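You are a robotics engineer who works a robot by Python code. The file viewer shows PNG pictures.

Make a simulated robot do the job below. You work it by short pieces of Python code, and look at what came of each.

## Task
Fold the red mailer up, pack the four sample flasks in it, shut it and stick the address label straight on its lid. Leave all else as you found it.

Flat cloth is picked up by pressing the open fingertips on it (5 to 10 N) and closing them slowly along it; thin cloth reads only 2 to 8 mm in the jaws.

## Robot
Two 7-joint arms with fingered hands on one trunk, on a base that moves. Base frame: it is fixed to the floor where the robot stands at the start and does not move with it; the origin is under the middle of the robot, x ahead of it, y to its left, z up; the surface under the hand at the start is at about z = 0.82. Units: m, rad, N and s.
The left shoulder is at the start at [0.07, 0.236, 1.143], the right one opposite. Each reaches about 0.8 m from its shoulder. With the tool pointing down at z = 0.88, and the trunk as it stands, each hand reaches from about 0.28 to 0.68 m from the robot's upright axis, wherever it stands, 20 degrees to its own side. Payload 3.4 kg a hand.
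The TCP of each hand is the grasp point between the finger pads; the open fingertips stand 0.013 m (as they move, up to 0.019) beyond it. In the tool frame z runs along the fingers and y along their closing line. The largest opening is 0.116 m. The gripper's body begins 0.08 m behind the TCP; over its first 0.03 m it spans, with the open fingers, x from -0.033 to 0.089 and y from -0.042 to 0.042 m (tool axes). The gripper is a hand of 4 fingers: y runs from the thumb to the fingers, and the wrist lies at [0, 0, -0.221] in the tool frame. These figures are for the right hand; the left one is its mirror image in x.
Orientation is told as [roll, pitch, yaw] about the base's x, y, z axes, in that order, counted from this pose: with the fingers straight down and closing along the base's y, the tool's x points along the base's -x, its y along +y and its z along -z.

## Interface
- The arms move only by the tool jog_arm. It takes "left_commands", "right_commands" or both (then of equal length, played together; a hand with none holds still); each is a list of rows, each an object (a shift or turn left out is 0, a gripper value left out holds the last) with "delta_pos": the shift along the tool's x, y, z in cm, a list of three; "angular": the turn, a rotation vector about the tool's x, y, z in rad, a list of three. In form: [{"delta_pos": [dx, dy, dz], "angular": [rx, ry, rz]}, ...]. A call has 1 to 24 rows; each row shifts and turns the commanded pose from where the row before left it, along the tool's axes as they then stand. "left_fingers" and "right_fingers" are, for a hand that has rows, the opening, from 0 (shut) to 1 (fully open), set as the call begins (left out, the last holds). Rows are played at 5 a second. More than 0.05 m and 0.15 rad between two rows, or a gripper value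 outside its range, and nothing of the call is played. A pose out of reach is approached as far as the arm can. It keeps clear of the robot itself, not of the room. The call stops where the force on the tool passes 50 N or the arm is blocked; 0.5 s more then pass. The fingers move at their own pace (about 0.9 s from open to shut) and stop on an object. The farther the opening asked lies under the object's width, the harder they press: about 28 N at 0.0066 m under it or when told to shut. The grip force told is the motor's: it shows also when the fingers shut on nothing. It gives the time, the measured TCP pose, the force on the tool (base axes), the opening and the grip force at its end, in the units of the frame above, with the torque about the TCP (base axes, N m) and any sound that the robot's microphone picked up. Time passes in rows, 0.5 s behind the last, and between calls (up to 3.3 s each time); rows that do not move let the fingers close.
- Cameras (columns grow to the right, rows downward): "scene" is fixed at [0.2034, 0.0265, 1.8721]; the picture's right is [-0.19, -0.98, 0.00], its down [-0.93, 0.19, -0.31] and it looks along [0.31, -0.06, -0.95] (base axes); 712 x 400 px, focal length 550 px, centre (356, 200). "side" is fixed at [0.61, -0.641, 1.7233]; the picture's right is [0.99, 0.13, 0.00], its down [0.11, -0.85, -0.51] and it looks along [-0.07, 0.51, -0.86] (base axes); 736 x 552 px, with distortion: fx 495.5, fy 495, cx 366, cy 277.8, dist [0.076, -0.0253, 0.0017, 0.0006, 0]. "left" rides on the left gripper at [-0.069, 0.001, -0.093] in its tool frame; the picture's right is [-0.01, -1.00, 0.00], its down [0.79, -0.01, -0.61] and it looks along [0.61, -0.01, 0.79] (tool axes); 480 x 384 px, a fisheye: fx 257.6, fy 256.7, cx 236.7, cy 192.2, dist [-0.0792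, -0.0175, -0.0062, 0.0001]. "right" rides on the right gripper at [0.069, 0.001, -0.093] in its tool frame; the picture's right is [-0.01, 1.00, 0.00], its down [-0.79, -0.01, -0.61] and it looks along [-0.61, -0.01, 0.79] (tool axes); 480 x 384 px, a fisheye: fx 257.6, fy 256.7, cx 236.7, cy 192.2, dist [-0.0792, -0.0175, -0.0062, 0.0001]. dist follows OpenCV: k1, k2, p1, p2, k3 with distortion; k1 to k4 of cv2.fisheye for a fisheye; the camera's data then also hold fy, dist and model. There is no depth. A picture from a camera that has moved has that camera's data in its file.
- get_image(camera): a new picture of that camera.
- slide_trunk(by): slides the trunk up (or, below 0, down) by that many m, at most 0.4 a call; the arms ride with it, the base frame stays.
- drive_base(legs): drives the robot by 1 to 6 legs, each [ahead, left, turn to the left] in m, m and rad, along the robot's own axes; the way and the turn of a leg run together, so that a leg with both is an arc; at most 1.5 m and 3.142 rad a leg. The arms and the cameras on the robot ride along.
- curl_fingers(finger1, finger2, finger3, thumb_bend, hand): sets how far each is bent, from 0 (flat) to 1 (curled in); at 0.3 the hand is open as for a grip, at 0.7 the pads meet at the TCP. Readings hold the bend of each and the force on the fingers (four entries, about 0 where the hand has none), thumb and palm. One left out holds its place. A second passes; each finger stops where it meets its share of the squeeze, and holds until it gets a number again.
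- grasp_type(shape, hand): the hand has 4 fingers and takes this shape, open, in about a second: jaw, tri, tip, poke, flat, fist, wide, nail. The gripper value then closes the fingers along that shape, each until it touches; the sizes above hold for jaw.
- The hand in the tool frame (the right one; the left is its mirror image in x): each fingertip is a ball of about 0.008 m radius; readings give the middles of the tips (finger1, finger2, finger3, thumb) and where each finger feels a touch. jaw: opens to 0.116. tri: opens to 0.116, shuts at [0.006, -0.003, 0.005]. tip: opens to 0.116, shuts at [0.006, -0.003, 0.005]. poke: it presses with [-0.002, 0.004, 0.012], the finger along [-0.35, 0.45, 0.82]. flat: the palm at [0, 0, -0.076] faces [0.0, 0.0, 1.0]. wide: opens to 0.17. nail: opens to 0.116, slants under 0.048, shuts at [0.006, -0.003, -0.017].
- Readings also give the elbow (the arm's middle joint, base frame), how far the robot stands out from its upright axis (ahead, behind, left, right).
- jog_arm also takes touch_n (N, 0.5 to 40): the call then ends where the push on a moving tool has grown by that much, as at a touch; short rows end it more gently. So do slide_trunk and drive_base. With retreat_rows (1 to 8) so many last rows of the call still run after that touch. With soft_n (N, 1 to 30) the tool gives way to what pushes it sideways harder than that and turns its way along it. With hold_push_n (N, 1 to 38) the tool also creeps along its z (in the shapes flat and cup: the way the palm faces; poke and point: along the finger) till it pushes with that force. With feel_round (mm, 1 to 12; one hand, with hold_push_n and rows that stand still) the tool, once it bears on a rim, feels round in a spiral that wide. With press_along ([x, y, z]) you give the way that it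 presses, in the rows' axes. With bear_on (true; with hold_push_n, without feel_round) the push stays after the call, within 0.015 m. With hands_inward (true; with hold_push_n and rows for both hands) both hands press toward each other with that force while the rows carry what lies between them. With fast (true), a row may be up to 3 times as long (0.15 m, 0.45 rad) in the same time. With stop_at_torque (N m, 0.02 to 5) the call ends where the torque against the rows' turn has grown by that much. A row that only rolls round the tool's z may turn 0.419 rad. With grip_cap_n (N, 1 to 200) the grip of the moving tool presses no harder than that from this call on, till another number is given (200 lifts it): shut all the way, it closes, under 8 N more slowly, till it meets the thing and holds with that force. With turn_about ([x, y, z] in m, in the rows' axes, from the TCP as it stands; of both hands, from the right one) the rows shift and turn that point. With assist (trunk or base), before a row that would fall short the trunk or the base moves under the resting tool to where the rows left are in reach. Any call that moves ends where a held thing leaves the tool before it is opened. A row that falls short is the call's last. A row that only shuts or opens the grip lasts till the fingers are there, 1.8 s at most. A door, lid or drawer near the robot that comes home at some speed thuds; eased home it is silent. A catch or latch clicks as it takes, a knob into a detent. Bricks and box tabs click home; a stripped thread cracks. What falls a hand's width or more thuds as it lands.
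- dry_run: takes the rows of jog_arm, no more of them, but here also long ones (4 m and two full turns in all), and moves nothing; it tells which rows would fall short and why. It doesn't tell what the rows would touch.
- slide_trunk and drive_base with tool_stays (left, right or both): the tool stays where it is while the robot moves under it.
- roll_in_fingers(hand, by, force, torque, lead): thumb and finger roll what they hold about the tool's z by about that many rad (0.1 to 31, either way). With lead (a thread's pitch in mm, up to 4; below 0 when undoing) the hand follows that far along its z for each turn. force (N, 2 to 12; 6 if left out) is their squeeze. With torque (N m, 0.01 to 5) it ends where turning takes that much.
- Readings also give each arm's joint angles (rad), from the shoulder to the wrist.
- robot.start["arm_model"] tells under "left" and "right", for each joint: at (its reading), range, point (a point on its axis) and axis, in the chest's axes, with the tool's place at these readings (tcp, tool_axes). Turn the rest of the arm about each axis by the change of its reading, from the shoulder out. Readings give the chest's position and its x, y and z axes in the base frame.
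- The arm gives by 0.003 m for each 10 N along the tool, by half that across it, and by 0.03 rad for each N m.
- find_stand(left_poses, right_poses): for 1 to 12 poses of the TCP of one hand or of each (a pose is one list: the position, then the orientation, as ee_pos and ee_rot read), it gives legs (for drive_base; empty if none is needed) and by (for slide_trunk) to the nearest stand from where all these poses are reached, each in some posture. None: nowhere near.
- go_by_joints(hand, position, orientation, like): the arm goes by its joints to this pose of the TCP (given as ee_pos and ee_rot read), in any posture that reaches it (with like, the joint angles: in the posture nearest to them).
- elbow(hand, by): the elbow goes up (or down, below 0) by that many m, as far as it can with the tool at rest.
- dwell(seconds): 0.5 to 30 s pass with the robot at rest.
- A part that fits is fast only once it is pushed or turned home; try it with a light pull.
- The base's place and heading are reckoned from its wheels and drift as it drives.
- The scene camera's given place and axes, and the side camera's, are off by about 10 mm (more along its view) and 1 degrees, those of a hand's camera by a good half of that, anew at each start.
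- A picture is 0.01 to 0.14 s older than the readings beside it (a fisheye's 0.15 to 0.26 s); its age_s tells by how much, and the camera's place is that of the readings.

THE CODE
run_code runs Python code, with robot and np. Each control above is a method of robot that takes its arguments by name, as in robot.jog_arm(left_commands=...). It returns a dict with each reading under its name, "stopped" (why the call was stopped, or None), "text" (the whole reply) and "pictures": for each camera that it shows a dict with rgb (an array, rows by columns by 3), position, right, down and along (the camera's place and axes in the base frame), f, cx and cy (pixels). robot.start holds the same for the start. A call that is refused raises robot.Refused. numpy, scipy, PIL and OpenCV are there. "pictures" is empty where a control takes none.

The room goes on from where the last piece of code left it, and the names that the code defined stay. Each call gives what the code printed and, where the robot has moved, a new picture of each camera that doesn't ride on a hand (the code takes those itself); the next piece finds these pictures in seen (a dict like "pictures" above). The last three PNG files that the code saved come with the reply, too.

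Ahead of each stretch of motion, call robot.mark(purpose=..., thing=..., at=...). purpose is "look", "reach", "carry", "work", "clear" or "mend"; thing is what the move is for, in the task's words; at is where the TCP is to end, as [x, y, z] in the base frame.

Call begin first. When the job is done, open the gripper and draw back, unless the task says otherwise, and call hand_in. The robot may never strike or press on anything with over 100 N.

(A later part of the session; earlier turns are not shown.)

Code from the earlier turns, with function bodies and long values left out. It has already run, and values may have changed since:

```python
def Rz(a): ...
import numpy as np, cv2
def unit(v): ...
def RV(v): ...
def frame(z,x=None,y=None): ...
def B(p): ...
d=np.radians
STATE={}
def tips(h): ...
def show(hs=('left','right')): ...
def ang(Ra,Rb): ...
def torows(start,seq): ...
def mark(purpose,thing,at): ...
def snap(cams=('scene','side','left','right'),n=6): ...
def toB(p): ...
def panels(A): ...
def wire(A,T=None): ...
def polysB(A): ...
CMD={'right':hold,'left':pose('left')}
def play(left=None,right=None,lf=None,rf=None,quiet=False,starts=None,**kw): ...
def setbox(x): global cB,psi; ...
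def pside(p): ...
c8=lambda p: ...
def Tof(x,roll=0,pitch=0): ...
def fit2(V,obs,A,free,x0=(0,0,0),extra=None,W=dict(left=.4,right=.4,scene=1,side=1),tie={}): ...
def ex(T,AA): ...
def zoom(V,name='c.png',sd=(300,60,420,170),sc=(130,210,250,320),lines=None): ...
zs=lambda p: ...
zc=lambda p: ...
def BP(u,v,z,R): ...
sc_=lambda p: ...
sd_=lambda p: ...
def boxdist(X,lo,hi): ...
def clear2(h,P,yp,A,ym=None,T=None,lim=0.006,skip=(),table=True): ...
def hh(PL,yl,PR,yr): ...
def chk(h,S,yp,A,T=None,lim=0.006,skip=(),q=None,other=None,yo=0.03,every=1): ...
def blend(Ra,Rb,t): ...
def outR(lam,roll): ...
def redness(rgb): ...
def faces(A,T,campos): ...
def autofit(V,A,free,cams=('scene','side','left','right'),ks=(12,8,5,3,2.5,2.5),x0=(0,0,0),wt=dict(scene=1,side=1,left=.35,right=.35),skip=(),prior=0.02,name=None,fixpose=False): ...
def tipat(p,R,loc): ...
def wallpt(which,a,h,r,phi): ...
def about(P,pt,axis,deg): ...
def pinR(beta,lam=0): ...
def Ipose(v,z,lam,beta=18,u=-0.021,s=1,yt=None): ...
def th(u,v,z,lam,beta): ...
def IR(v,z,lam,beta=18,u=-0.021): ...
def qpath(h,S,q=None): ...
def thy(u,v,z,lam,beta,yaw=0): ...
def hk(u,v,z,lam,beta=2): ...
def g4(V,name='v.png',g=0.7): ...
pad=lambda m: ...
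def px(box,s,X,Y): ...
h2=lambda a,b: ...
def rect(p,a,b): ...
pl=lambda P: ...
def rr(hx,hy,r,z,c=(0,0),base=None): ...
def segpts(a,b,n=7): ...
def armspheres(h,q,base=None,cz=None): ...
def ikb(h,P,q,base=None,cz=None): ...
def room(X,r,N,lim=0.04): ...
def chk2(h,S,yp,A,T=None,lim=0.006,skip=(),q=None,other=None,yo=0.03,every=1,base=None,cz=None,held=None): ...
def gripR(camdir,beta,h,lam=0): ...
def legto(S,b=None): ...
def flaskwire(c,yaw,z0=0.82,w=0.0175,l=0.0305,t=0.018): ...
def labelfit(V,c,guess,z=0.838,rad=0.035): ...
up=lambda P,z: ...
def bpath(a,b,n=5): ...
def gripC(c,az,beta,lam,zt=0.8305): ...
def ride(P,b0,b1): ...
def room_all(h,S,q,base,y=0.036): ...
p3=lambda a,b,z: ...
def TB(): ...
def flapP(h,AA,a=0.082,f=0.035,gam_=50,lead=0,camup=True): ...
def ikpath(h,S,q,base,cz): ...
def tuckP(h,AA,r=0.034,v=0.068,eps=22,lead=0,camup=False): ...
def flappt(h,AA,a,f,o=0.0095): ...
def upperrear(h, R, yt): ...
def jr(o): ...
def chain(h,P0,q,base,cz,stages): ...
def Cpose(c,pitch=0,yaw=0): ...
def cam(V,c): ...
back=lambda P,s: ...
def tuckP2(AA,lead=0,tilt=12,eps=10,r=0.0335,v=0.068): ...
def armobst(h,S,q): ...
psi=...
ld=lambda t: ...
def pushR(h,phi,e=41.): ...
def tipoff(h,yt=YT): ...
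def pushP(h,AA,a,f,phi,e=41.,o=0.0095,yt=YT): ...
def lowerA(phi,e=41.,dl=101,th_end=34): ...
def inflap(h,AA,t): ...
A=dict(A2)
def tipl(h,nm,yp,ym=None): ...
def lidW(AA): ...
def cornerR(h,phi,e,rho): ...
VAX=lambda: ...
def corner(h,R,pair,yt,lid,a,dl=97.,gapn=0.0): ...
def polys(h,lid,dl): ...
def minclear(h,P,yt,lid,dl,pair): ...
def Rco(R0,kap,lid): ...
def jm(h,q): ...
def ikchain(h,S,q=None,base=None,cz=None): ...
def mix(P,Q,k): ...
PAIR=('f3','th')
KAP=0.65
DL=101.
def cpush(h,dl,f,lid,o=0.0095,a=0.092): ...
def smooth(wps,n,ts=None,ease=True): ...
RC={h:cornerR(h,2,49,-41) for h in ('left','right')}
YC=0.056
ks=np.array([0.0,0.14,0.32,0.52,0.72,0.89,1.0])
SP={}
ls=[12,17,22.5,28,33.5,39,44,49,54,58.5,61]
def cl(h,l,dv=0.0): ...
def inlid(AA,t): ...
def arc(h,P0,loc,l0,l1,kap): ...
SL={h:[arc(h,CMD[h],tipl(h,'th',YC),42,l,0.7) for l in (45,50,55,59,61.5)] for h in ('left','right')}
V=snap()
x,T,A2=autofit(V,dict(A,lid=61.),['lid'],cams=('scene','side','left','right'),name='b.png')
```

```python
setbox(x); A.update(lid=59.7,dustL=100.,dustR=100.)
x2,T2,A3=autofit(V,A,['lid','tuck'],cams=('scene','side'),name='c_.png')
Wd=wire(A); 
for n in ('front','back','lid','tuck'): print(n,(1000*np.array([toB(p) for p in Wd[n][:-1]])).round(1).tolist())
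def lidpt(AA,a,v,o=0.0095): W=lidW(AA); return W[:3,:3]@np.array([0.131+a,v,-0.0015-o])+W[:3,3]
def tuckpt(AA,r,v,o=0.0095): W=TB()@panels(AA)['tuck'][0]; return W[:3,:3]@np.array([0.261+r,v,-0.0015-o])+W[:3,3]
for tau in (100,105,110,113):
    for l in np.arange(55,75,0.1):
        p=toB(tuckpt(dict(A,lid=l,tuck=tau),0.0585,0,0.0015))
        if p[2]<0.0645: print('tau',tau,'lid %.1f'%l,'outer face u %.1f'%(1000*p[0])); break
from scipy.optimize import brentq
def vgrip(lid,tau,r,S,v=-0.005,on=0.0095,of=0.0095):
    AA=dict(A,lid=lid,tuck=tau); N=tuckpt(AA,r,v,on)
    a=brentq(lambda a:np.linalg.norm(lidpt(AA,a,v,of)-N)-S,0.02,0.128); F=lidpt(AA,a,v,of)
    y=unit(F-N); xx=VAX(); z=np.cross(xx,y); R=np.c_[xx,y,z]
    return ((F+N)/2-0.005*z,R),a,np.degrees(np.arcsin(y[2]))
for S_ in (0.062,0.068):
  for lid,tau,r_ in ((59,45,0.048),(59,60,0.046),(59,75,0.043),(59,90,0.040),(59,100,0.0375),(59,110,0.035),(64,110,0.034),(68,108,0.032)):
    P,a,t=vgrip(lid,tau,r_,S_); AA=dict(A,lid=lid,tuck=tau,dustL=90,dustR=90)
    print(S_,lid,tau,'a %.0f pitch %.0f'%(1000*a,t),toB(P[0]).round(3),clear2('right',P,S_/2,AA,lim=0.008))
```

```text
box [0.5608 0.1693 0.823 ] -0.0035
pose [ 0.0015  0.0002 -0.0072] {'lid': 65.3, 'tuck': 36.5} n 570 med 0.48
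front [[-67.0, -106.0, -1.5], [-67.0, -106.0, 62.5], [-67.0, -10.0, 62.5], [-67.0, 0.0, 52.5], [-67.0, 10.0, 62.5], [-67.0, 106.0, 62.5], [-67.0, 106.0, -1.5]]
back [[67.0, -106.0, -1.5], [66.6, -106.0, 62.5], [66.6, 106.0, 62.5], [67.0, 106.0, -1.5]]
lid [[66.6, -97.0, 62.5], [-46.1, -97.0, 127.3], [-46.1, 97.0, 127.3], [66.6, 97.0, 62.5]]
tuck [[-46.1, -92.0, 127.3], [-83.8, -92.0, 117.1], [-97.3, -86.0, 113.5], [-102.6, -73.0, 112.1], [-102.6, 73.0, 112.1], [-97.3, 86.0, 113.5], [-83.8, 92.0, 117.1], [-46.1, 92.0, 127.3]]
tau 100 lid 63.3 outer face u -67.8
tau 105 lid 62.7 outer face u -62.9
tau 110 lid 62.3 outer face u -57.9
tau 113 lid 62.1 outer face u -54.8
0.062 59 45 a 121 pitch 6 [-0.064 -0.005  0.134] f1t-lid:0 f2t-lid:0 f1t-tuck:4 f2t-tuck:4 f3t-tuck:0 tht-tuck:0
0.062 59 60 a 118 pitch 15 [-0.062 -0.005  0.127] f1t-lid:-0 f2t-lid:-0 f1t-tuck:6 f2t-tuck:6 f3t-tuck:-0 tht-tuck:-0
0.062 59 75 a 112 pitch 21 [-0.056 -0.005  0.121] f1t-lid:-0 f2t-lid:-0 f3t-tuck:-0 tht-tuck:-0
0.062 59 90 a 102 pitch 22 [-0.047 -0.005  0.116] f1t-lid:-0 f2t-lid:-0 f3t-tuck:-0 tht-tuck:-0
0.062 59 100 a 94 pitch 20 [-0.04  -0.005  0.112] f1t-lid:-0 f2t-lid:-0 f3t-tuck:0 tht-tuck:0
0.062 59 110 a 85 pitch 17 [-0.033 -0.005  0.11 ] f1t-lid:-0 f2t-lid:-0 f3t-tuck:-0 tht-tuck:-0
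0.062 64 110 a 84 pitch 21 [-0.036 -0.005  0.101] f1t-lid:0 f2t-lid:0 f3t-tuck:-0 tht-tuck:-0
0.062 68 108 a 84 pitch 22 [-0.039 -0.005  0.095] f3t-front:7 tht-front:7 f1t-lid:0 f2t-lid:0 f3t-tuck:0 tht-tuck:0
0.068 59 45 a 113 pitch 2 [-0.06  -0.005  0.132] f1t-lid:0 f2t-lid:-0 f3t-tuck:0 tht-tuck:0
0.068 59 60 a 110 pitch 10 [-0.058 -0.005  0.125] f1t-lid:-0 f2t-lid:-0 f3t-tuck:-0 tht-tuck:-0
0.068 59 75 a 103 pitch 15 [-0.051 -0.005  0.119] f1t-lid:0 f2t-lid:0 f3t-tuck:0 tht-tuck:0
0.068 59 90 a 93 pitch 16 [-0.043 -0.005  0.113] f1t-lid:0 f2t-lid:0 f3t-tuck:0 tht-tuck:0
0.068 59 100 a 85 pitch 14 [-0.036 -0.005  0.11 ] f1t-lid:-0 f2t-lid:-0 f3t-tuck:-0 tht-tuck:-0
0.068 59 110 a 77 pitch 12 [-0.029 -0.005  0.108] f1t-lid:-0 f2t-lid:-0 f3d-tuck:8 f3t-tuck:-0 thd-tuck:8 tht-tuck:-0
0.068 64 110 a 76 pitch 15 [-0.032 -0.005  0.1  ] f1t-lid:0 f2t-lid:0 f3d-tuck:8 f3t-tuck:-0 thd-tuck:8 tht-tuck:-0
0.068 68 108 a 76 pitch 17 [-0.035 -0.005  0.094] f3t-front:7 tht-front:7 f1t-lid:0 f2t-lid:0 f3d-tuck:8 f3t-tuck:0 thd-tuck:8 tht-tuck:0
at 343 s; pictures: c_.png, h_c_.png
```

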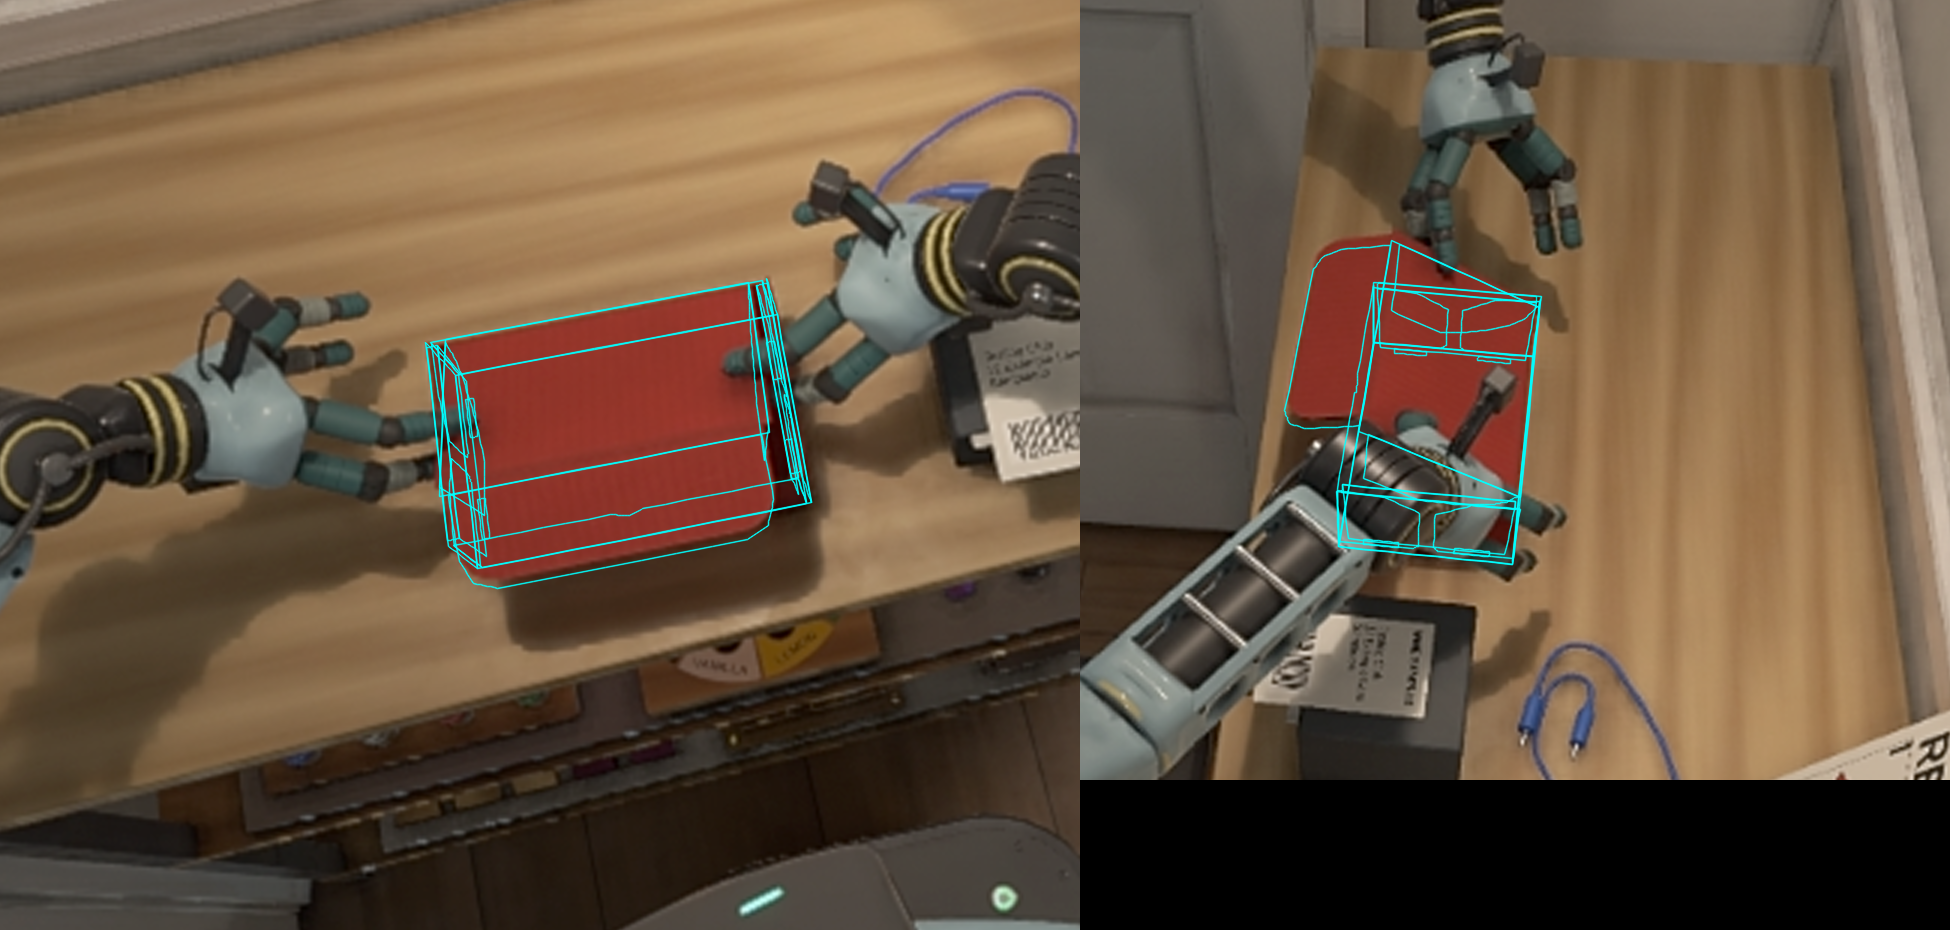

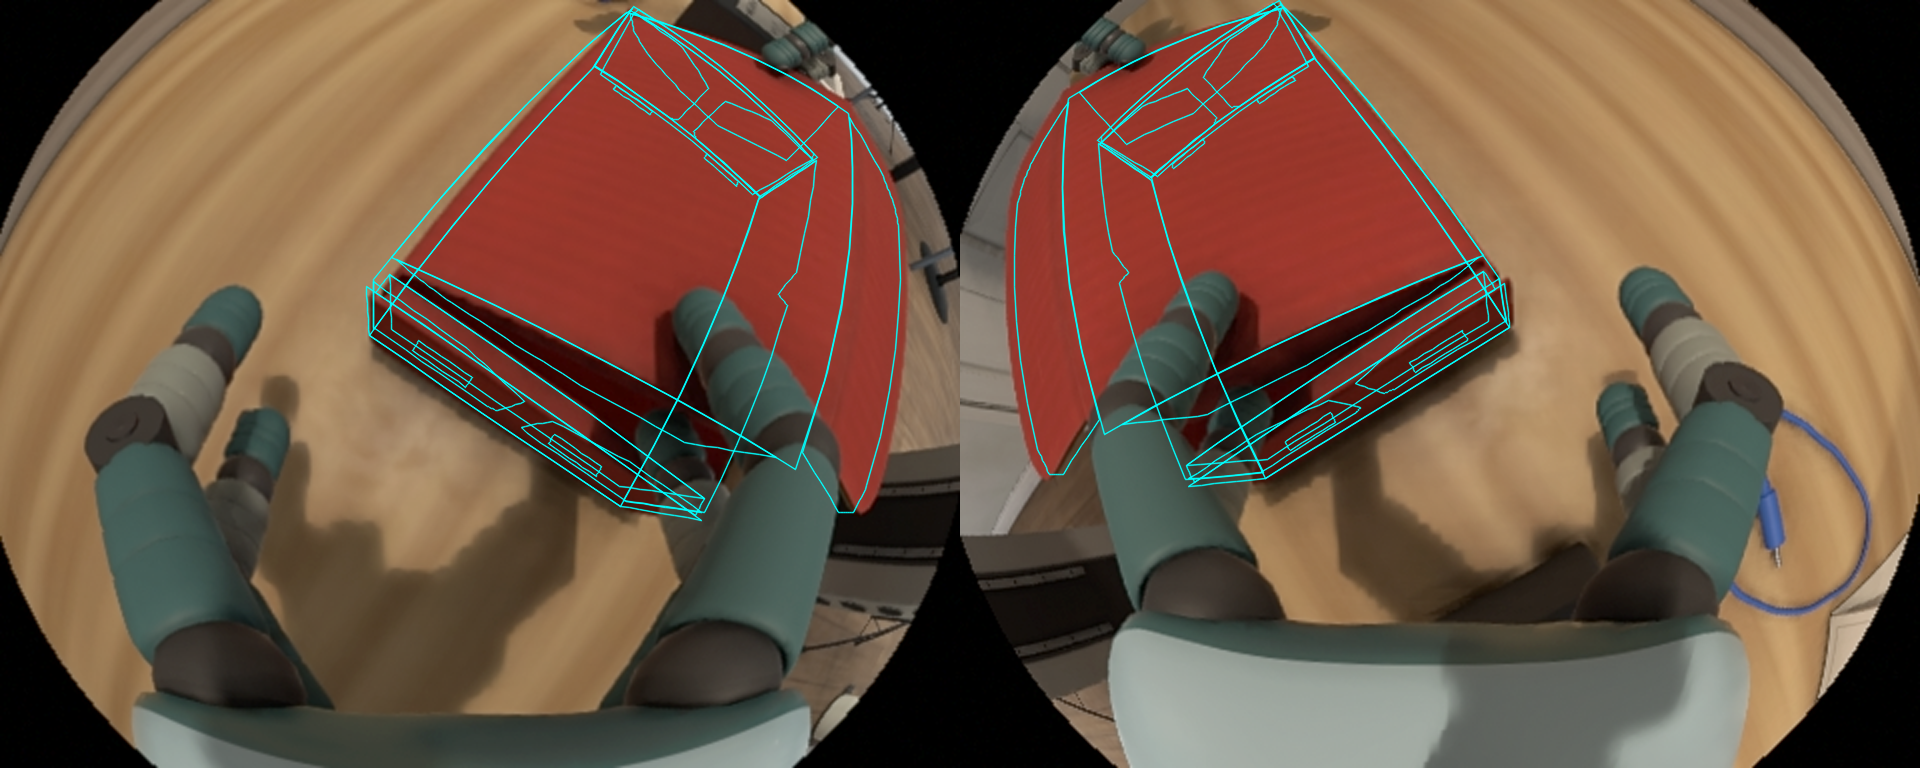

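```python
SV=0.066; VV=-0.008
Pv=vgrip(59.5,45,0.048,SV,v=VV,on=0.013,of=0.0115)[0]
h='right'; print(toB(CMD[h][0]).round(3),toB(Pv[0]).round(3),ang(CMD[h][1],Pv[1]))
for y_ in (0.056,0.045,0.033): print('start',y_,clear2(h,CMD[h],y_,A,lim=0.008))
w1=(B(toB(CMD[h][0])+[-0.004,-0.006,0.022]),mix(CMD[h],Pv,0.12)[1]); w2=(B([-0.015,-0.085,0.152]),mix(CMD[h],Pv,0.55)[1]); w3=(B(toB(Pv[0])+[0.006,-0.012,0.018]),mix(CMD[h],Pv,0.93)[1])
SR=smooth([CMD[h],w1,w2,w3,Pv],11,[0,0.2,0.5,0.82,1])
qR=chk2(h,SR,[0.045]+[SV/2]*12,dict(A,dustR=90),lim=0.012,other=[CMD['left']],yo=YC)
# left: back stop
h='left'
for e_ in (90,75,60):
    Rb=Rz(psi)@frame(np.array([0,-np.cos(d(e_)),-np.sin(d(e_))]),x=np.array([-1.,0,0])); Pb=(B([0.0975,0.012,0.038 if e_==90 else 0.045]),Rb)
    print(e_,ang(CMD[h][1],Rb)); chk2(h,[mix(CMD[h],Pb,0.5),Pb],0.045 if e_==90 else 0.03,A,lim=0.01,other=[vgrip(59,110,0.035,SV,v=VV)[0]],yo=SV/2)
```

```text
[ 0.037 -0.125  0.095] [-0.063 -0.008  0.135] 0.9793567530555193
start 0.056 thd-lid:8 tht-lid:2 f3d-dustR:7 f3t-dustR:1
start 0.045 tht-lid:5 f3t-dustR:6 tht-dustR:7
start 0.033 
0 [0.597 0.041 0.924] e0 j [ 1.91 -1.57  0.83 -1.64] el [ 0.35 -0.34  1.09] | f3t-lid:11 tht-lid:9 f3t-dustR:7 tht-dustR:10 |   | tht/tht:156
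1 [0.597 0.038 0.932] e0 j [ 1.9  -1.55  0.88 -1.65] el [ 0.35 -0.34  1.1 ] |  |   | tht/tht:166
2 [0.591 0.039 0.943] e0 j [ 1.91 -1.54  0.97 -1.65] el [ 0.36 -0.33  1.1 ] |  |   | tht/tht:165
3 [0.577 0.051 0.957] e0 j [ 1.91 -1.55  1.1  -1.63] el [ 0.38 -0.32  1.12] |  |   | tht/tht:155
4 [0.556 0.072 0.97 ] e0 j [ 1.9  -1.55  1.26 -1.6 ] el [ 0.4  -0.29  1.13] | f3d-lid:10 f3t-lid:1 f3t-tuck:4 f3t-dustR:2 |   | tht/tht:140
5 [0.535 0.098 0.979] e0 j [ 1.84 -1.54  1.4  -1.58] el [ 0.42 -0.25  1.15] | f3t-tuck:11 |   | tht/tht:126
6 [0.518 0.124 0.981] e0 j [ 1.77 -1.52  1.5  -1.59] el [ 0.43 -0.21  1.17] |  |   | tht/f1t:103
7 [0.507 0.144 0.978] e0 j [ 1.69 -1.51  1.56 -1.6 ] el [ 0.44 -0.17  1.17] |  |   | tht/f1t:83
8 [0.501 0.154 0.972] e0 j [ 1.65 -1.51  1.58 -1.61] el [ 0.44 -0.15  1.17] |  |   | tht/f1t:71
9 [0.499 0.159 0.964] e0 j [ 1.63 -1.52  1.59 -1.62] el [ 0.44 -0.14  1.17] | f1t-lid:9 f2t-lid:8 f1t-tuck:11 f2t-tuck:11 f3t-tuck:10 tht-tuck:10 |   | tht/f1t:65
10 [0.498 0.161 0.958] e0 j [ 1.62 -1.53  1.59 -1.62] el [ 0.44 -0.14  1.17] | f1t-lid:2 f2t-lid:2 f1t-tuck:7 f2t-tuck:7 f3t-tuck:4 tht-tuck:4 |   | tht/f1t:61
90 1.2011042221968018
0 [0.627 0.237 0.889] e0 j [ 1.76 -1.7   1.14 -1.15] el [0.36 0.52 1.1 ] | f2d-back:2 f2t-back:-2 tht-back:5 f3d-lid:-8 f3p-lid:3 f3t-lid:8 thd-lid:8 tht-lid:1 f2d-eBL:2 f2t-eBL:-2 f2d-sL:-1 f2t-sL:-4 f2d-t1L:2 f2t-t1L:9 f2d-t2L:7 f2t-t2L:4 |   | f3p/f1t:18
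1 [0.658 0.181 0.861] e0 j [ 1.13 -1.69  1.5  -0.74] el [0.43 0.39 1.11] | f2d-back:2 f2p-back:10 f2t-back:2 f3d-back:2 f3p-back:10 f3t-back:2 f2d-lid:2 f2p-lid:10 f3d-lid:2 f3p-lid:10 |   | block/f1p:29
75 1.1068446912688303
0 [0.627 0.237 0.892] e0 j [ 1.72 -1.54  1.07 -1.28] el [0.35 0.53 1.1 ] | f2d-back:-7 f2t-back:-7 tht-back:10 f2d-lid:1 f2t-lid:5 f3d-lid:-9 f3p-lid:9 f3t-lid:1 tht-lid:8 f2d-dustL:1 f2t-dustL:0 f2d-eBL:-10 f2t-eBL:-0 f2d-sL:-8 f2t-sL:3 f2d-t1L:-8 f2t-t1L:6 f2d-t2L:-6 f2t-t2L:-4 |   | f3p/f1t:26
1 [0.658 0.181 0.868] e0 j [ 1.23 -1.52  1.34 -0.84] el [0.42 0.43 1.1 ] | f2d-back:2 f2p-back:4 f2t-back:2 f3d-back:2 f3t-back:2 f2d-lid:2 f2p-lid:4 f3d-lid:2 f3t-lid:9 |   | block/f1p:31
60 1.0636562502293216
0 [0.627 0.237 0.892] e0 j [ 1.67 -1.38  1.01 -1.43] el [0.34 0.54 1.09] | f2d-back:-8 f2t-back:-7 f2d-lid:3 f2t-lid:8 f3d-lid:-9 f3t-lid:-1 f2d-dustL:1 f2t-dustL:3 f2d-eBL:-8 f2t-eBL:2 f2d-sL:-10 f2t-sL:5 f2d-t1L:-4 f2d-t2L:-7 f2t-t2L:-1 |   | f3p/f1d:33
1 [0.658 0.181 0.868] e0 j [ 1.26 -1.32  1.19 -1.01] el [0.4  0.46 1.09] | f2d-back:2 f2p-back:1 f2t-back:2 f3d-back:3 f3t-back:2 f2d-lid:6 f2p-lid:1 f3d-lid:3 f3t-lid:4 |   | block/f1d:45
at 343 s; pictures: none, as the robot has not moved
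```

```python
h='right'
w1=(B(toB(CMD[h][0])+[-0.003,-0.004,0.030]),mix(CMD[h],Pv,0.15)[1]); w2=(B([-0.005,-0.088,0.164]),mix(CMD[h],Pv,0.58)[1]); w3=(B(toB(Pv[0])+[0.006,-0.012,0.020]),mix(CMD[h],Pv,0.94)[1])
SR=smooth([CMD[h],w1,w2,w3,Pv],11,[0,0.2,0.48,0.82,1])
cl_=[clear2(h,P,y_,dict(A,dustR=90),lim=0.012) for P,y_ in zip(SR,[0.045]+[SV/2]*12)]; print(cl_)
assert all(c=='' for c in cl_[2:9])
mark('reach','tuck flap of the mailer lid',Pv[0])
r=play(right=SR,rf=(SV-0.016)/0.116)
V=snap(); g4(V); show(('left',))
x,T,A2=autofit(V,dict(A,dustR=90.),['lid','tuck'],cams=('scene','side','left','right'),name='b.png')
```

```text
['f3t-lid:10 tht-lid:11 f3t-dustR:7 tht-dustR:12', '', '', '', '', '', '', '', '', 'f1t-lid:9 f2t-lid:8 f1t-tuck:11 f2t-tuck:11 f3t-tuck:10 tht-tuck:10', 'f1t-lid:2 f2t-lid:2 f1t-tuck:7 f2t-tuck:7 f3t-tuck:4 tht-tuck:4']
Traceback (most recent call last):
  File "code234", line 7, in <module>
    r=play(right=SR,rf=(SV-0.016)/0.116)
  File "code60", line 12, in play
    r=upd(robot.jog_arm(**a,**kw)); i+=24
          ~~~~~~~~~~~~~^^^^^^^^^^
Refused: row 5 steps farther than a row can; nothing moved
at 343 s; pictures: scene, side
```

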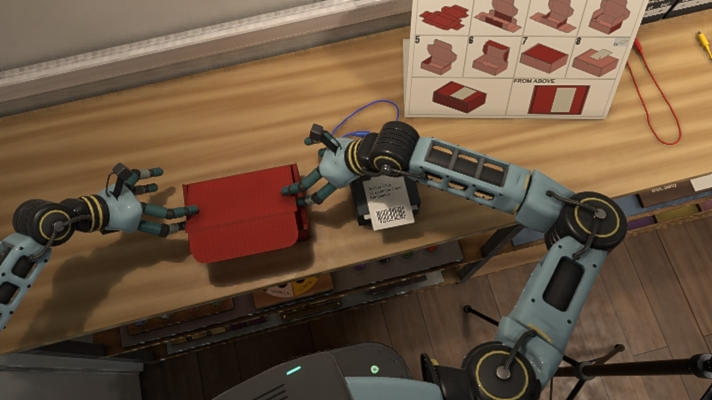

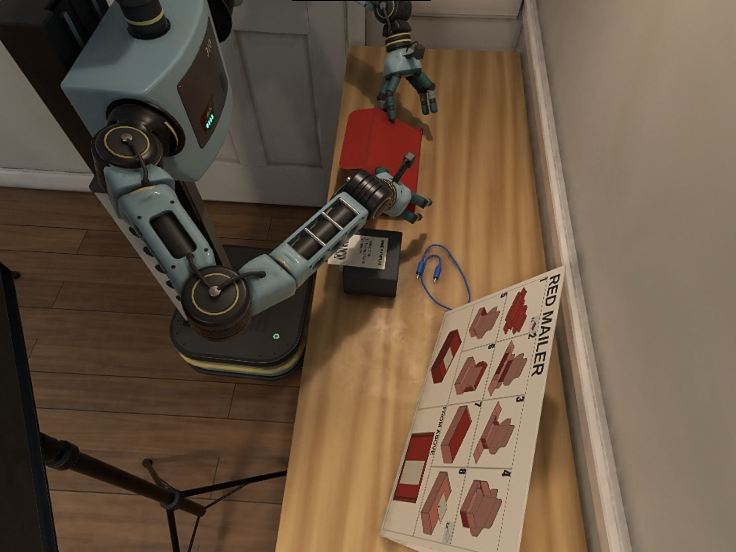

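```python
def steps(h,S,start=None):
    rw=torows(start or CMD[h],S); return round(max(np.linalg.norm(r_['delta_pos']) for r_ in rw),2),round(max(np.linalg.norm(r_['angular']) for r_ in rw),3)
def fit_rows(h,wps,ts,n0=6,vmax=4.0,wmax=0.14,start=None):
    for n in range(n0,49):
        S=smooth(wps,n,ts); a,b=steps(h,S,start or wps[0])
        if a<=vmax and b<=wmax: return S
SR=fit_rows('right',[CMD['right'],w1,w2,w3,Pv],[0,0.2,0.48,0.82,1],n0=11); print(len(SR),steps('right',SR))
mark('reach','tuck flap of the mailer lid',Pv[0])
r=play(right=SR,rf=(SV-0.016)/0.116)
V=snap(); g4(V); show(('left',))
x,T,A2=autofit(V,dict(A,dustR=90.),['lid','tuck'],cams=('scene','side','left','right'),name='b.png')
```

```text
15 (np.float64(2.5), np.float64(0.137))
15 rows
t 346.6 stopped None base [0.0986, 0.0973, -0.003] chest [0.0995, 0.0964, 1.1446]
  right pos [0.4975, 0.1623, 0.9583] rot [0.06, 0.001, -1.578] F [-0.2, -0.3, 0.5] M [-0.01, 0.03, 0.06] gap 0.0492 gf 0.0 ff [0.0, 0.1, 0.0, 0.0, 0.9, 0.0]
     q [1.677, 0.108, -1.566, 1.635, -1.527, 1.576, -1.604] elbow [0.4402, -0.1409, 1.1733]
  > right_touch: [-, -, -, [0.0214, -0.0358, 0.0141]]
  > right joints allow a turn about the tool's z of: [4.538, -1.396]
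t 346.6 stopped None base [0.0986, 0.0973, -0.003] chest [0.0995, 0.0964, 1.1446]
  left pos [0.5938, 0.2931, 0.9189] rot [-0.242, -0.76, -0.831] F [-0.3, -0.1, 0.6] M [0.01, -0.03, 0.01] gap 0.0899 gf 0.0 ff [0.0, 0.0, 0.0, 0.0, 0.1, 0.0]
     q [1.145, 1.274, -1.3, 1.892, -1.197, 0.848, -2.121] elbow [0.2676, 0.5837, 1.1089]
  > right_touch: [-, -, -, [0.0214, -0.0358, 0.0141]]
  > right joints allow a turn about the tool's z of: [4.538, -1.396]
pose [-0.0027 -0.0072  0.0336] {'lid': 59.7, 'tuck': 42.9} n 776 med 0.64
at 347 s; pictures: scene, side, v.png, b.png, h_b.png
```

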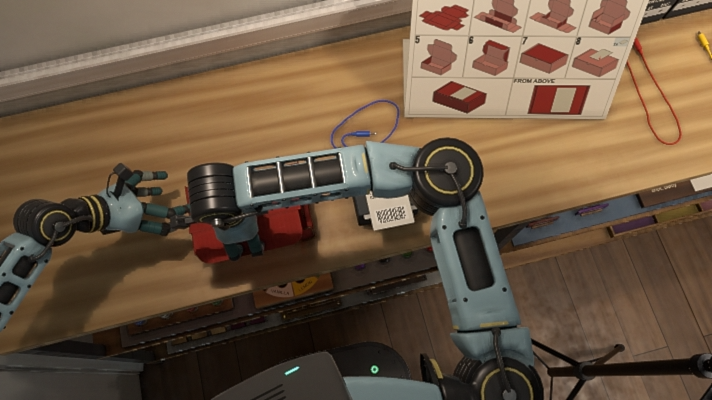

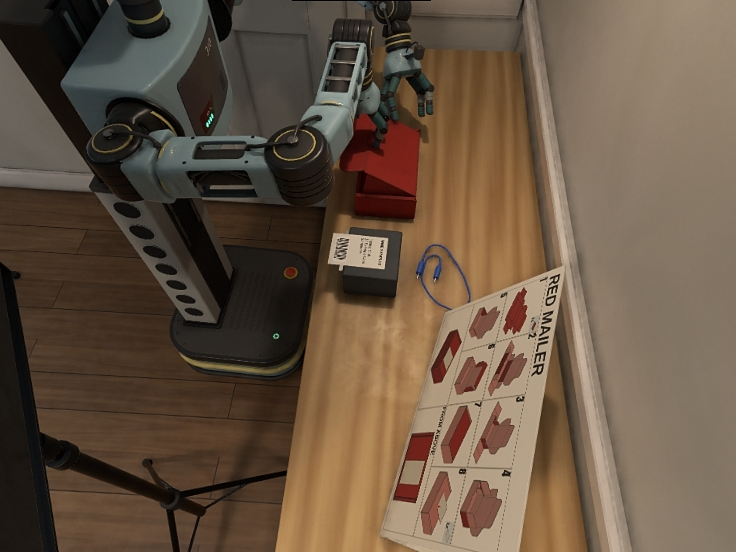

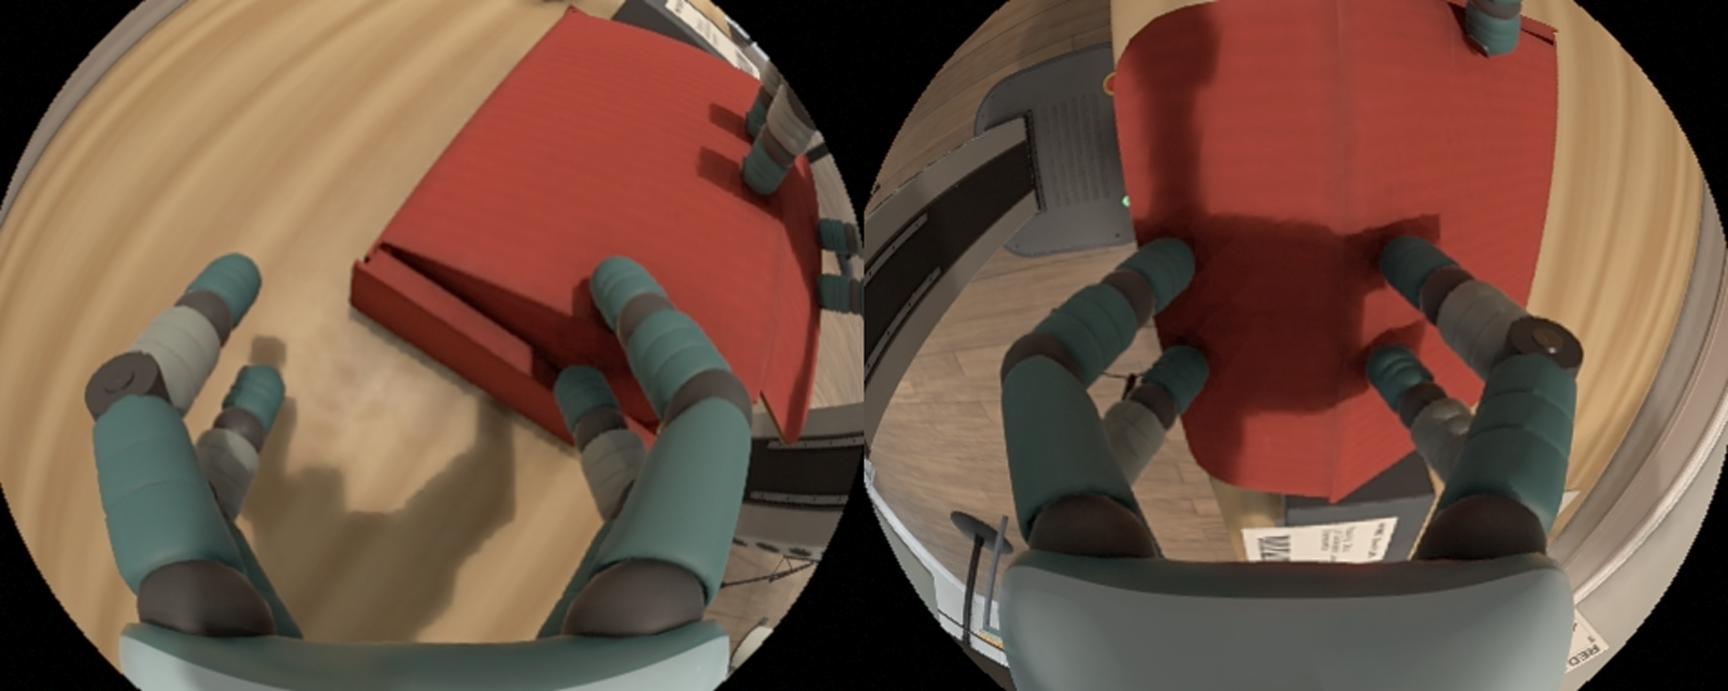

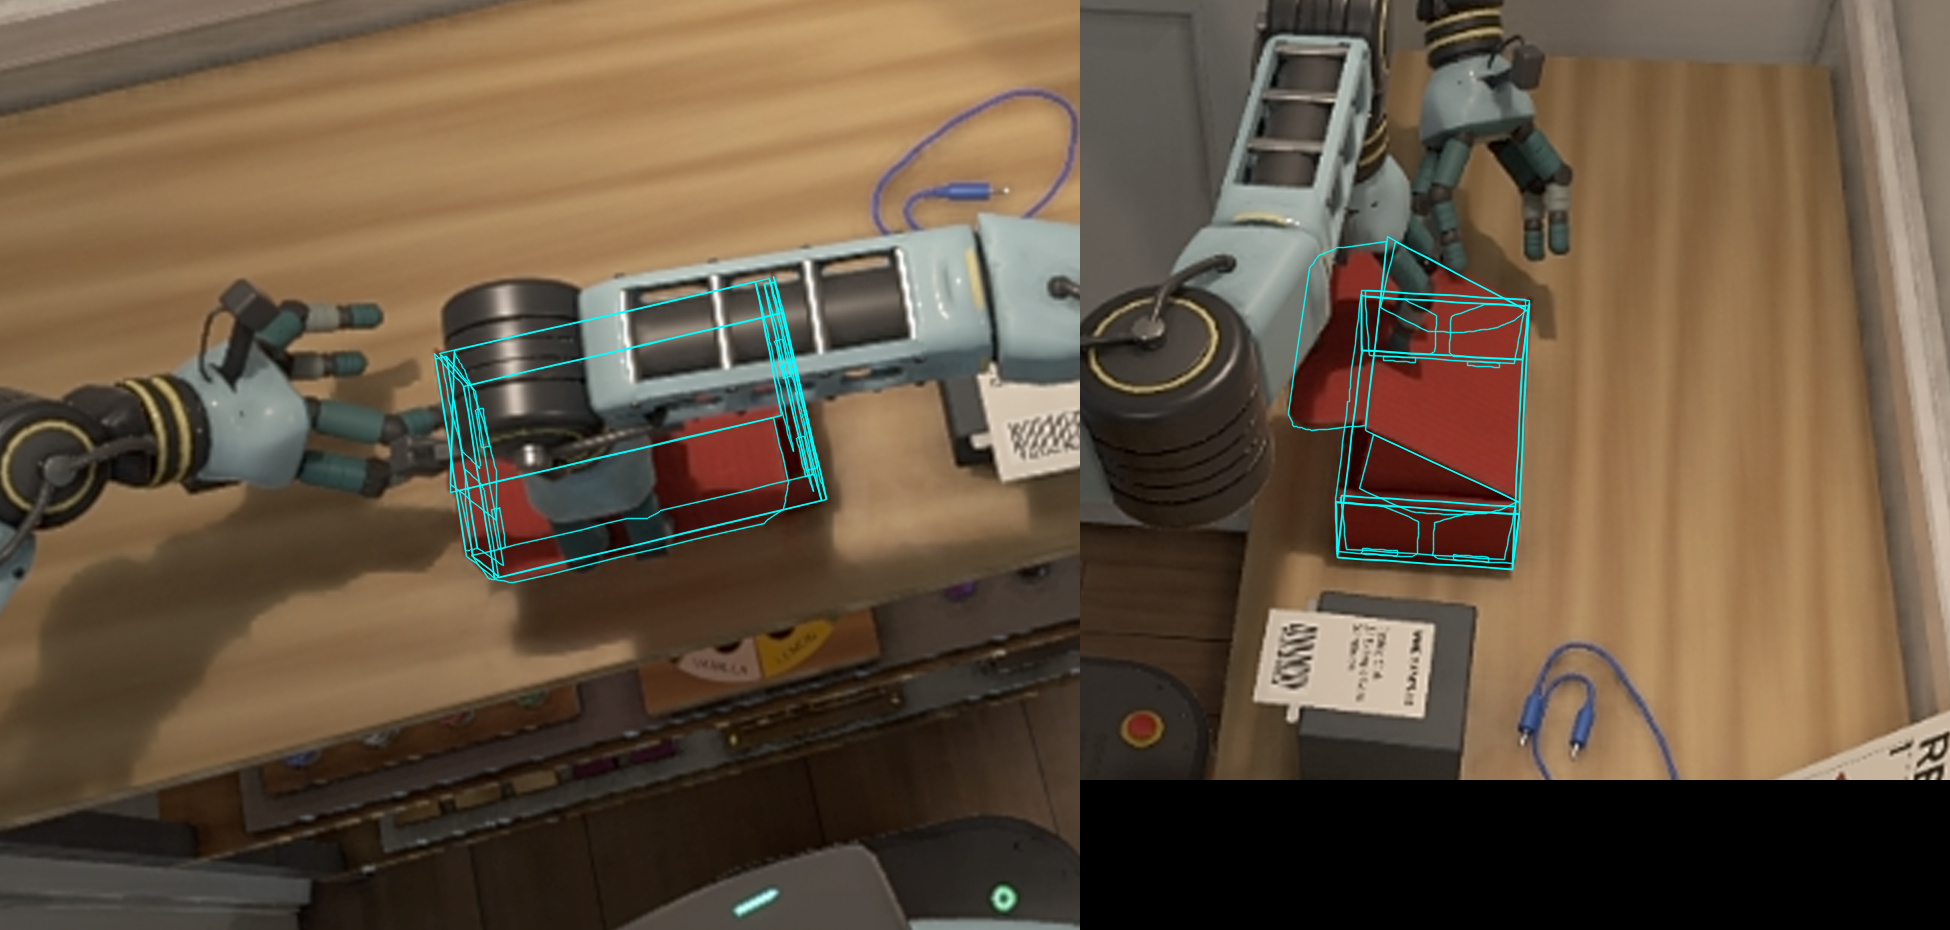

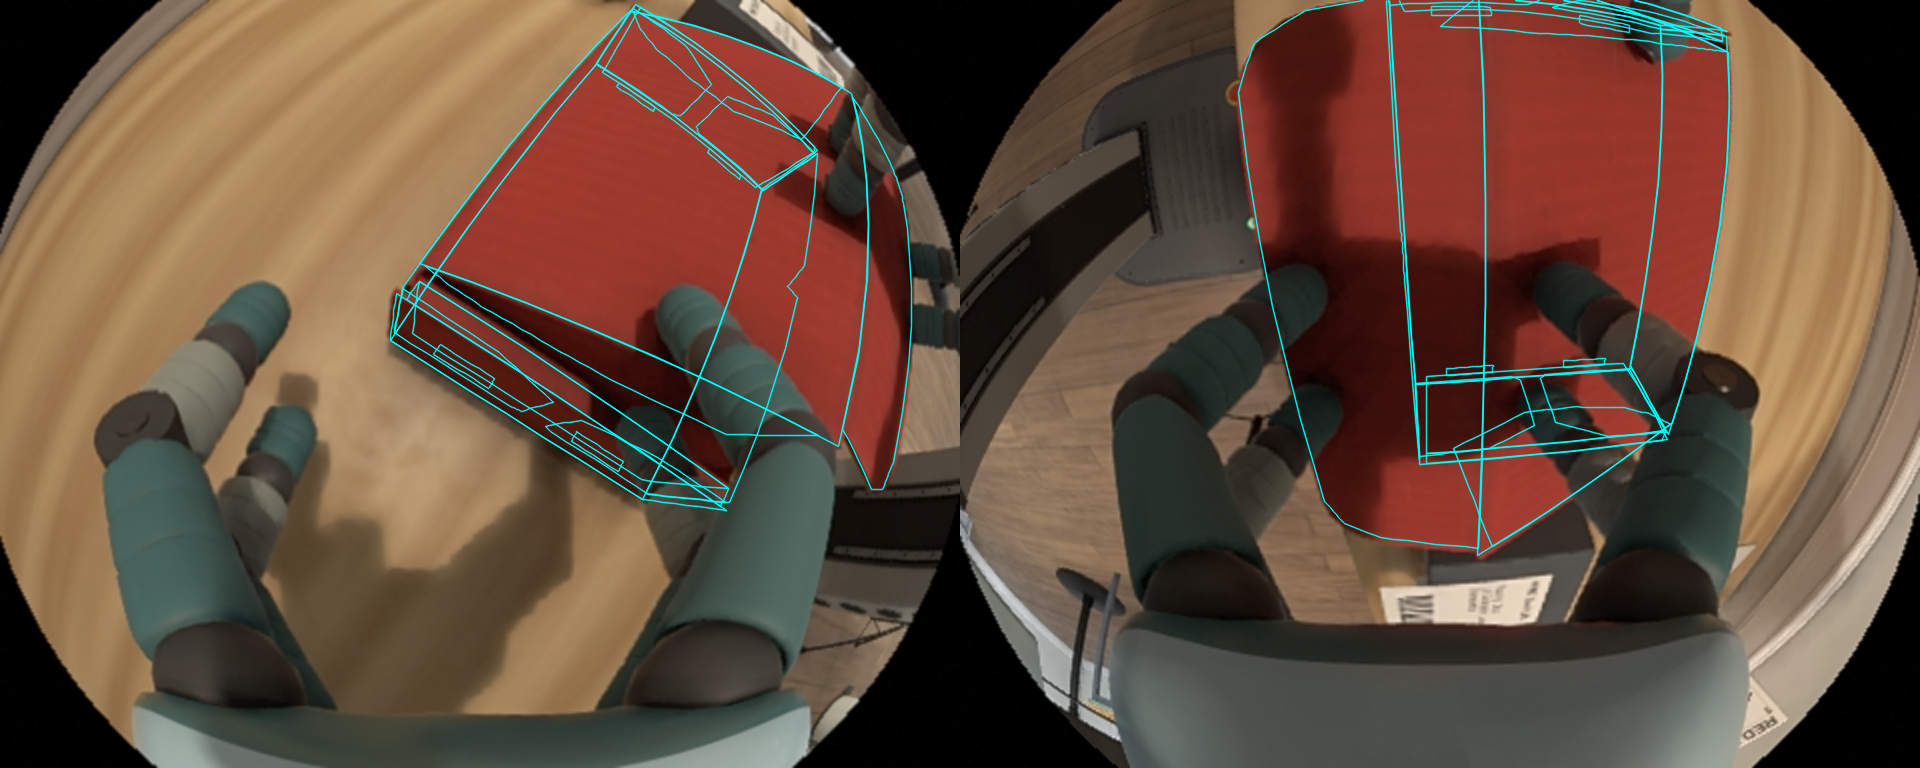

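```python
setbox(x); A.update(lid=59.7,tuck=43.5,dustL=90.,dustR=90.)
for t in np.array(tips('right')): print((1000*inlid(A,t)).round(1),(1000*toB(t)).round(1))
h='left'; YL=0.053
Rb=Rz(psi)@frame(np.array([0,0,-1.]),x=np.array([-1.,0,0])); Pb=(B([0.0972,0.006,0.038]),Rb)
print(toB(CMD[h][0]).round(3))
w1=(B(toB(CMD[h][0])+[0.010,0.008,0.016]),mix(CMD[h],Pb,0.15)[1]); w2=(B([0.105,0.095,0.108]),mix(CMD[h],Pb,0.62)[1]); w3=(B([0.113,0.022,0.066]),mix(CMD[h],Pb,0.97)[1])
SB=fit_rows(h,[CMD[h],w1,w2,w3,Pb],[0,0.17,0.48,0.80,1],n0=12); print(len(SB))
chk2(h,SB,YL,A,lim=0.012,other=[CMD['right']],yo=SV/2)
print(robot.dry_run(left_commands=torows(CMD[h],SB))['text'])
```

```text
box [0.5581 0.1621 0.823 ] 0.0301
[115.1  19.6  14.3] [-26.1  19.6 132.2]
[117.7 -18.6  12.6] [-29.2 -18.6 132.1]
[172.1 -16.2 -22.5] [-93.9 -16.2 128.8]
[170.2  22.4 -22.5] [-92.2  22.4 127.9]
[0.041 0.129 0.094]
18
0 [0.596 0.295 0.92 ] e0 j [ 1.87 -1.21  0.87 -2.09] el [0.27 0.58 1.11] | f3t-lid:11 tht-lid:8 f3t-dustL:5 tht-dustL:9 |  elb-WALL:36 elb-LEVER:21 | tht/f1t:65
1 [0.597 0.298 0.924] e0 j [ 1.88 -1.24  0.89 -2.02] el [0.27 0.58 1.11] | f3t-lid:8 f3t-dustL:6 |  elb-WALL:36 elb-LEVER:23 | tht/f1t:67
2 [0.6   0.3   0.929] e0 j [ 1.88 -1.28  0.92 -1.94] el [0.27 0.58 1.11] | f3t-lid:7 f3t-dustL:6 |  elb-WALL:37 elb-LEVER:25 | tht/f1d:69
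3 [0.605 0.301 0.933] e0 j [ 1.87 -1.34  0.96 -1.83] el [0.28 0.58 1.11] | f3t-lid:5 f3t-dustL:5 |  elb-WALL:40 elb-LEVER:28 | tht/f1d:71
4 [0.613 0.299 0.936] e0 j [ 1.85 -1.4   1.02 -1.69] el [0.29 0.57 1.11] | f3t-lid:6 f3t-dustL:6 |  elb-LEVER:33 | tht/f1d:74
5 [0.625 0.293 0.938] e0 j [ 1.81 -1.48  1.09 -1.53] el [0.31 0.56 1.12] |  |   | f3t/f1t:79
6 [0.638 0.284 0.937] e0 j [ 1.74 -1.55  1.18 -1.37] el [0.34 0.55 1.12] |  |   | f3d/f1d:78
7 [0.652 0.271 0.935] e0 j [ 1.64 -1.6   1.27 -1.21] el [0.36 0.52 1.12] |  |   | f3p/f1p:72
8 [0.663 0.256 0.929] e0 j [ 1.53 -1.63  1.35 -1.08] el [0.39 0.5  1.13] |  |   | f3p/f1p:73
9 [0.67  0.238 0.922] e0 j [ 1.41 -1.65  1.41 -0.98] el [0.41 0.47 1.13] |  |   | wrist/wrist:72
10 [0.673 0.22  0.912] e0 j [ 1.3  -1.65  1.46 -0.89] el [0.42 0.44 1.13] |  |   | block/f1p:68
11 [0.674 0.205 0.903] e0 j [ 1.2  -1.65  1.5  -0.83] el [0.43 0.41 1.13] |  |   | block/f1p:63
12 [0.672 0.192 0.893] e0 j [ 1.13 -1.65  1.51 -0.79] el [0.43 0.39 1.12] |  |   | block/f1p:62
13 [0.669 0.183 0.885] e0 j [ 1.09 -1.66  1.52 -0.76] el [0.43 0.38 1.12] |  |   | block/f1p:61
14 [0.665 0.178 0.877] e0 j [ 1.09 -1.66  1.52 -0.73] el [0.44 0.38 1.12] | f3d-back:12 f3t-back:12 f3d-lid:12 |   | block/f1p:59
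15 [0.661 0.175 0.871] e0 j [ 1.1  -1.67  1.51 -0.71] el [0.44 0.38 1.11] | f2d-back:8 f2t-back:8 f3d-back:8 f3t-back:8 f2d-lid:8 f3d-lid:8 |   | block/f1p:57
16 [0.658 0.173 0.865] e0 j [ 1.11 -1.67  1.5  -0.7 ] el [0.43 0.38 1.11] | f2d-back:5 f2t-back:5 f3d-back:5 f3t-back:5 f2d-lid:5 f3d-lid:5 |   | block/f1p:55
17 [0.655 0.171 0.861] e0 j [ 1.13 -1.68  1.49 -0.69] el [0.43 0.38 1.11] | f2d-back:2 f2p-back:10 f2t-back:2 f3d-back:2 f3p-back:10 f3t-back:2 f2d-lid:2 f2p-lid:10 f3d-lid:2 f3p-lid:10 |   | block/f1p:54
every row is in reach
left fingertips at the last pose, as now bent (base frame): [[0.672, 0.218, 0.856], [0.634, 0.218, 0.856], [0.637, 0.125, 0.856], [0.674, 0.121, 0.856]]
at 347 s; pictures: scene, side
```

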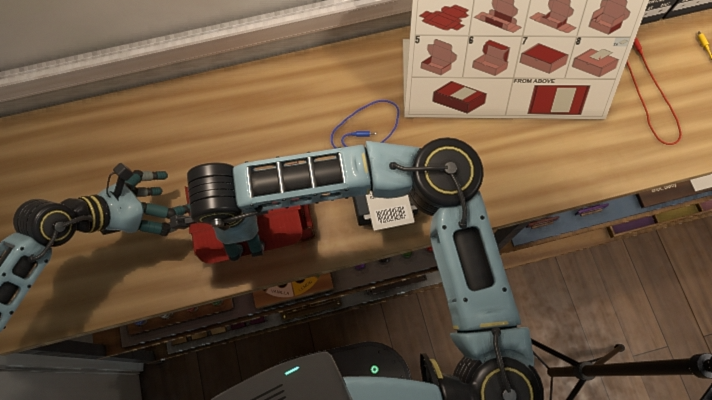

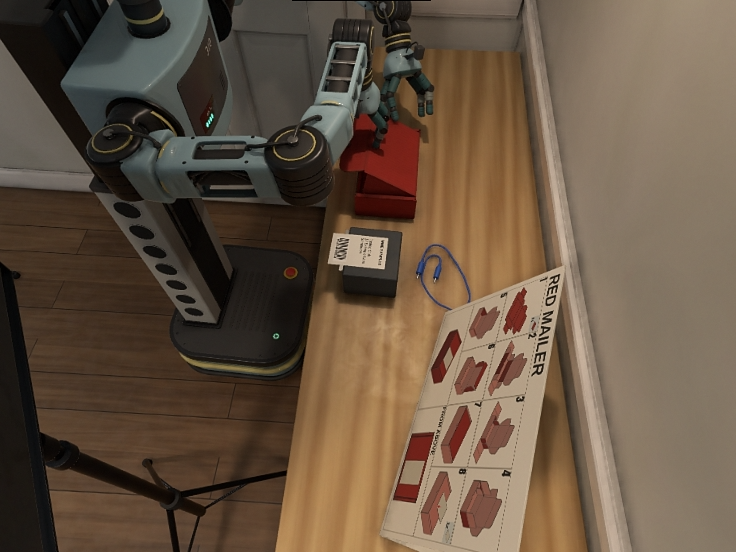

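```python
h='left'
w1=(B(toB(CMD[h][0])+[0.012,0.011,0.018]),mix(CMD[h],Pb,0.17)[1]); w2=(B([0.105,0.098,0.110]),mix(CMD[h],Pb,0.60)[1]); w3=(B([0.112,0.022,0.066]),mix(CMD[h],Pb,0.95)[1])
SB=fit_rows(h,[CMD[h],w1,w2,w3,Pb],[0,0.17,0.49,0.82,1],n0=12,wmax=0.145); print(len(SB),[clear2(h,P,YL,A,lim=0.008) for P in SB[:8]])
mark('reach','back wall of the mailer',Pb[0])
r=play(left=SB)
V=snap(); g4(V); show(('right',))
x,T,A2=autofit(V,A,['lid','tuck'],cams=('scene','side','left','right'),name='b.png')
```

```text
16 ['f3t-dustL:5', 'f3t-dustL:7', 'f3t-lid:8 f3t-dustL:8', '', '', '', '', '']
16 rows
t 350.5 stopped None base [0.0986, 0.0973, -0.003] chest [0.0994, 0.0957, 1.1438]
  left pos [0.6549, 0.1716, 0.8606] rot [-0.001, -0.002, 0.033] F [0.3, 0.0, 0.7] M [-0.01, -0.02, 0.0] gap 0.0965 gf 0.1 ff [0.0, 0.1, 0.0, 0.0, 0.1, 0.0]
     q [1.457, 0.297, -1.583, 1.169, -1.656, 1.482, -0.665] elbow [0.4334, 0.3846, 1.1134]
  > right_touch: [-, -, -, [0.0215, -0.0356, 0.0146]]
  > left joints allow a turn about the tool's z of: [2.269, -3.665]
t 350.5 stopped None base [0.0986, 0.0973, -0.003] chest [0.0994, 0.0957, 1.1438]
  right pos [0.4974, 0.1618, 0.9581] rot [0.06, 0.003, -1.58] F [0.2, -0.7, 0.9] M [0.01, 0.03, 0.0] gap 0.0494 gf 0.0 ff [0.0, 0.1, 0.0, 0.0, 0.8, 0.0]
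     q [1.679, 0.108, -1.564, 1.639, -1.525, 1.578, -1.6] elbow [0.4402, -0.1409, 1.1733]
  > right_touch: [-, -, -, [0.0215, -0.0356, 0.0146]]
  > left joints allow a turn about the tool's z of: [2.269, -3.665]
pose [0.0003 0.0001 0.0079] {'lid': 59.3, 'tuck': 43.0} n 575 med 0.58
at 350 s; pictures: scene, side, v.png, b.png, h_b.png
```

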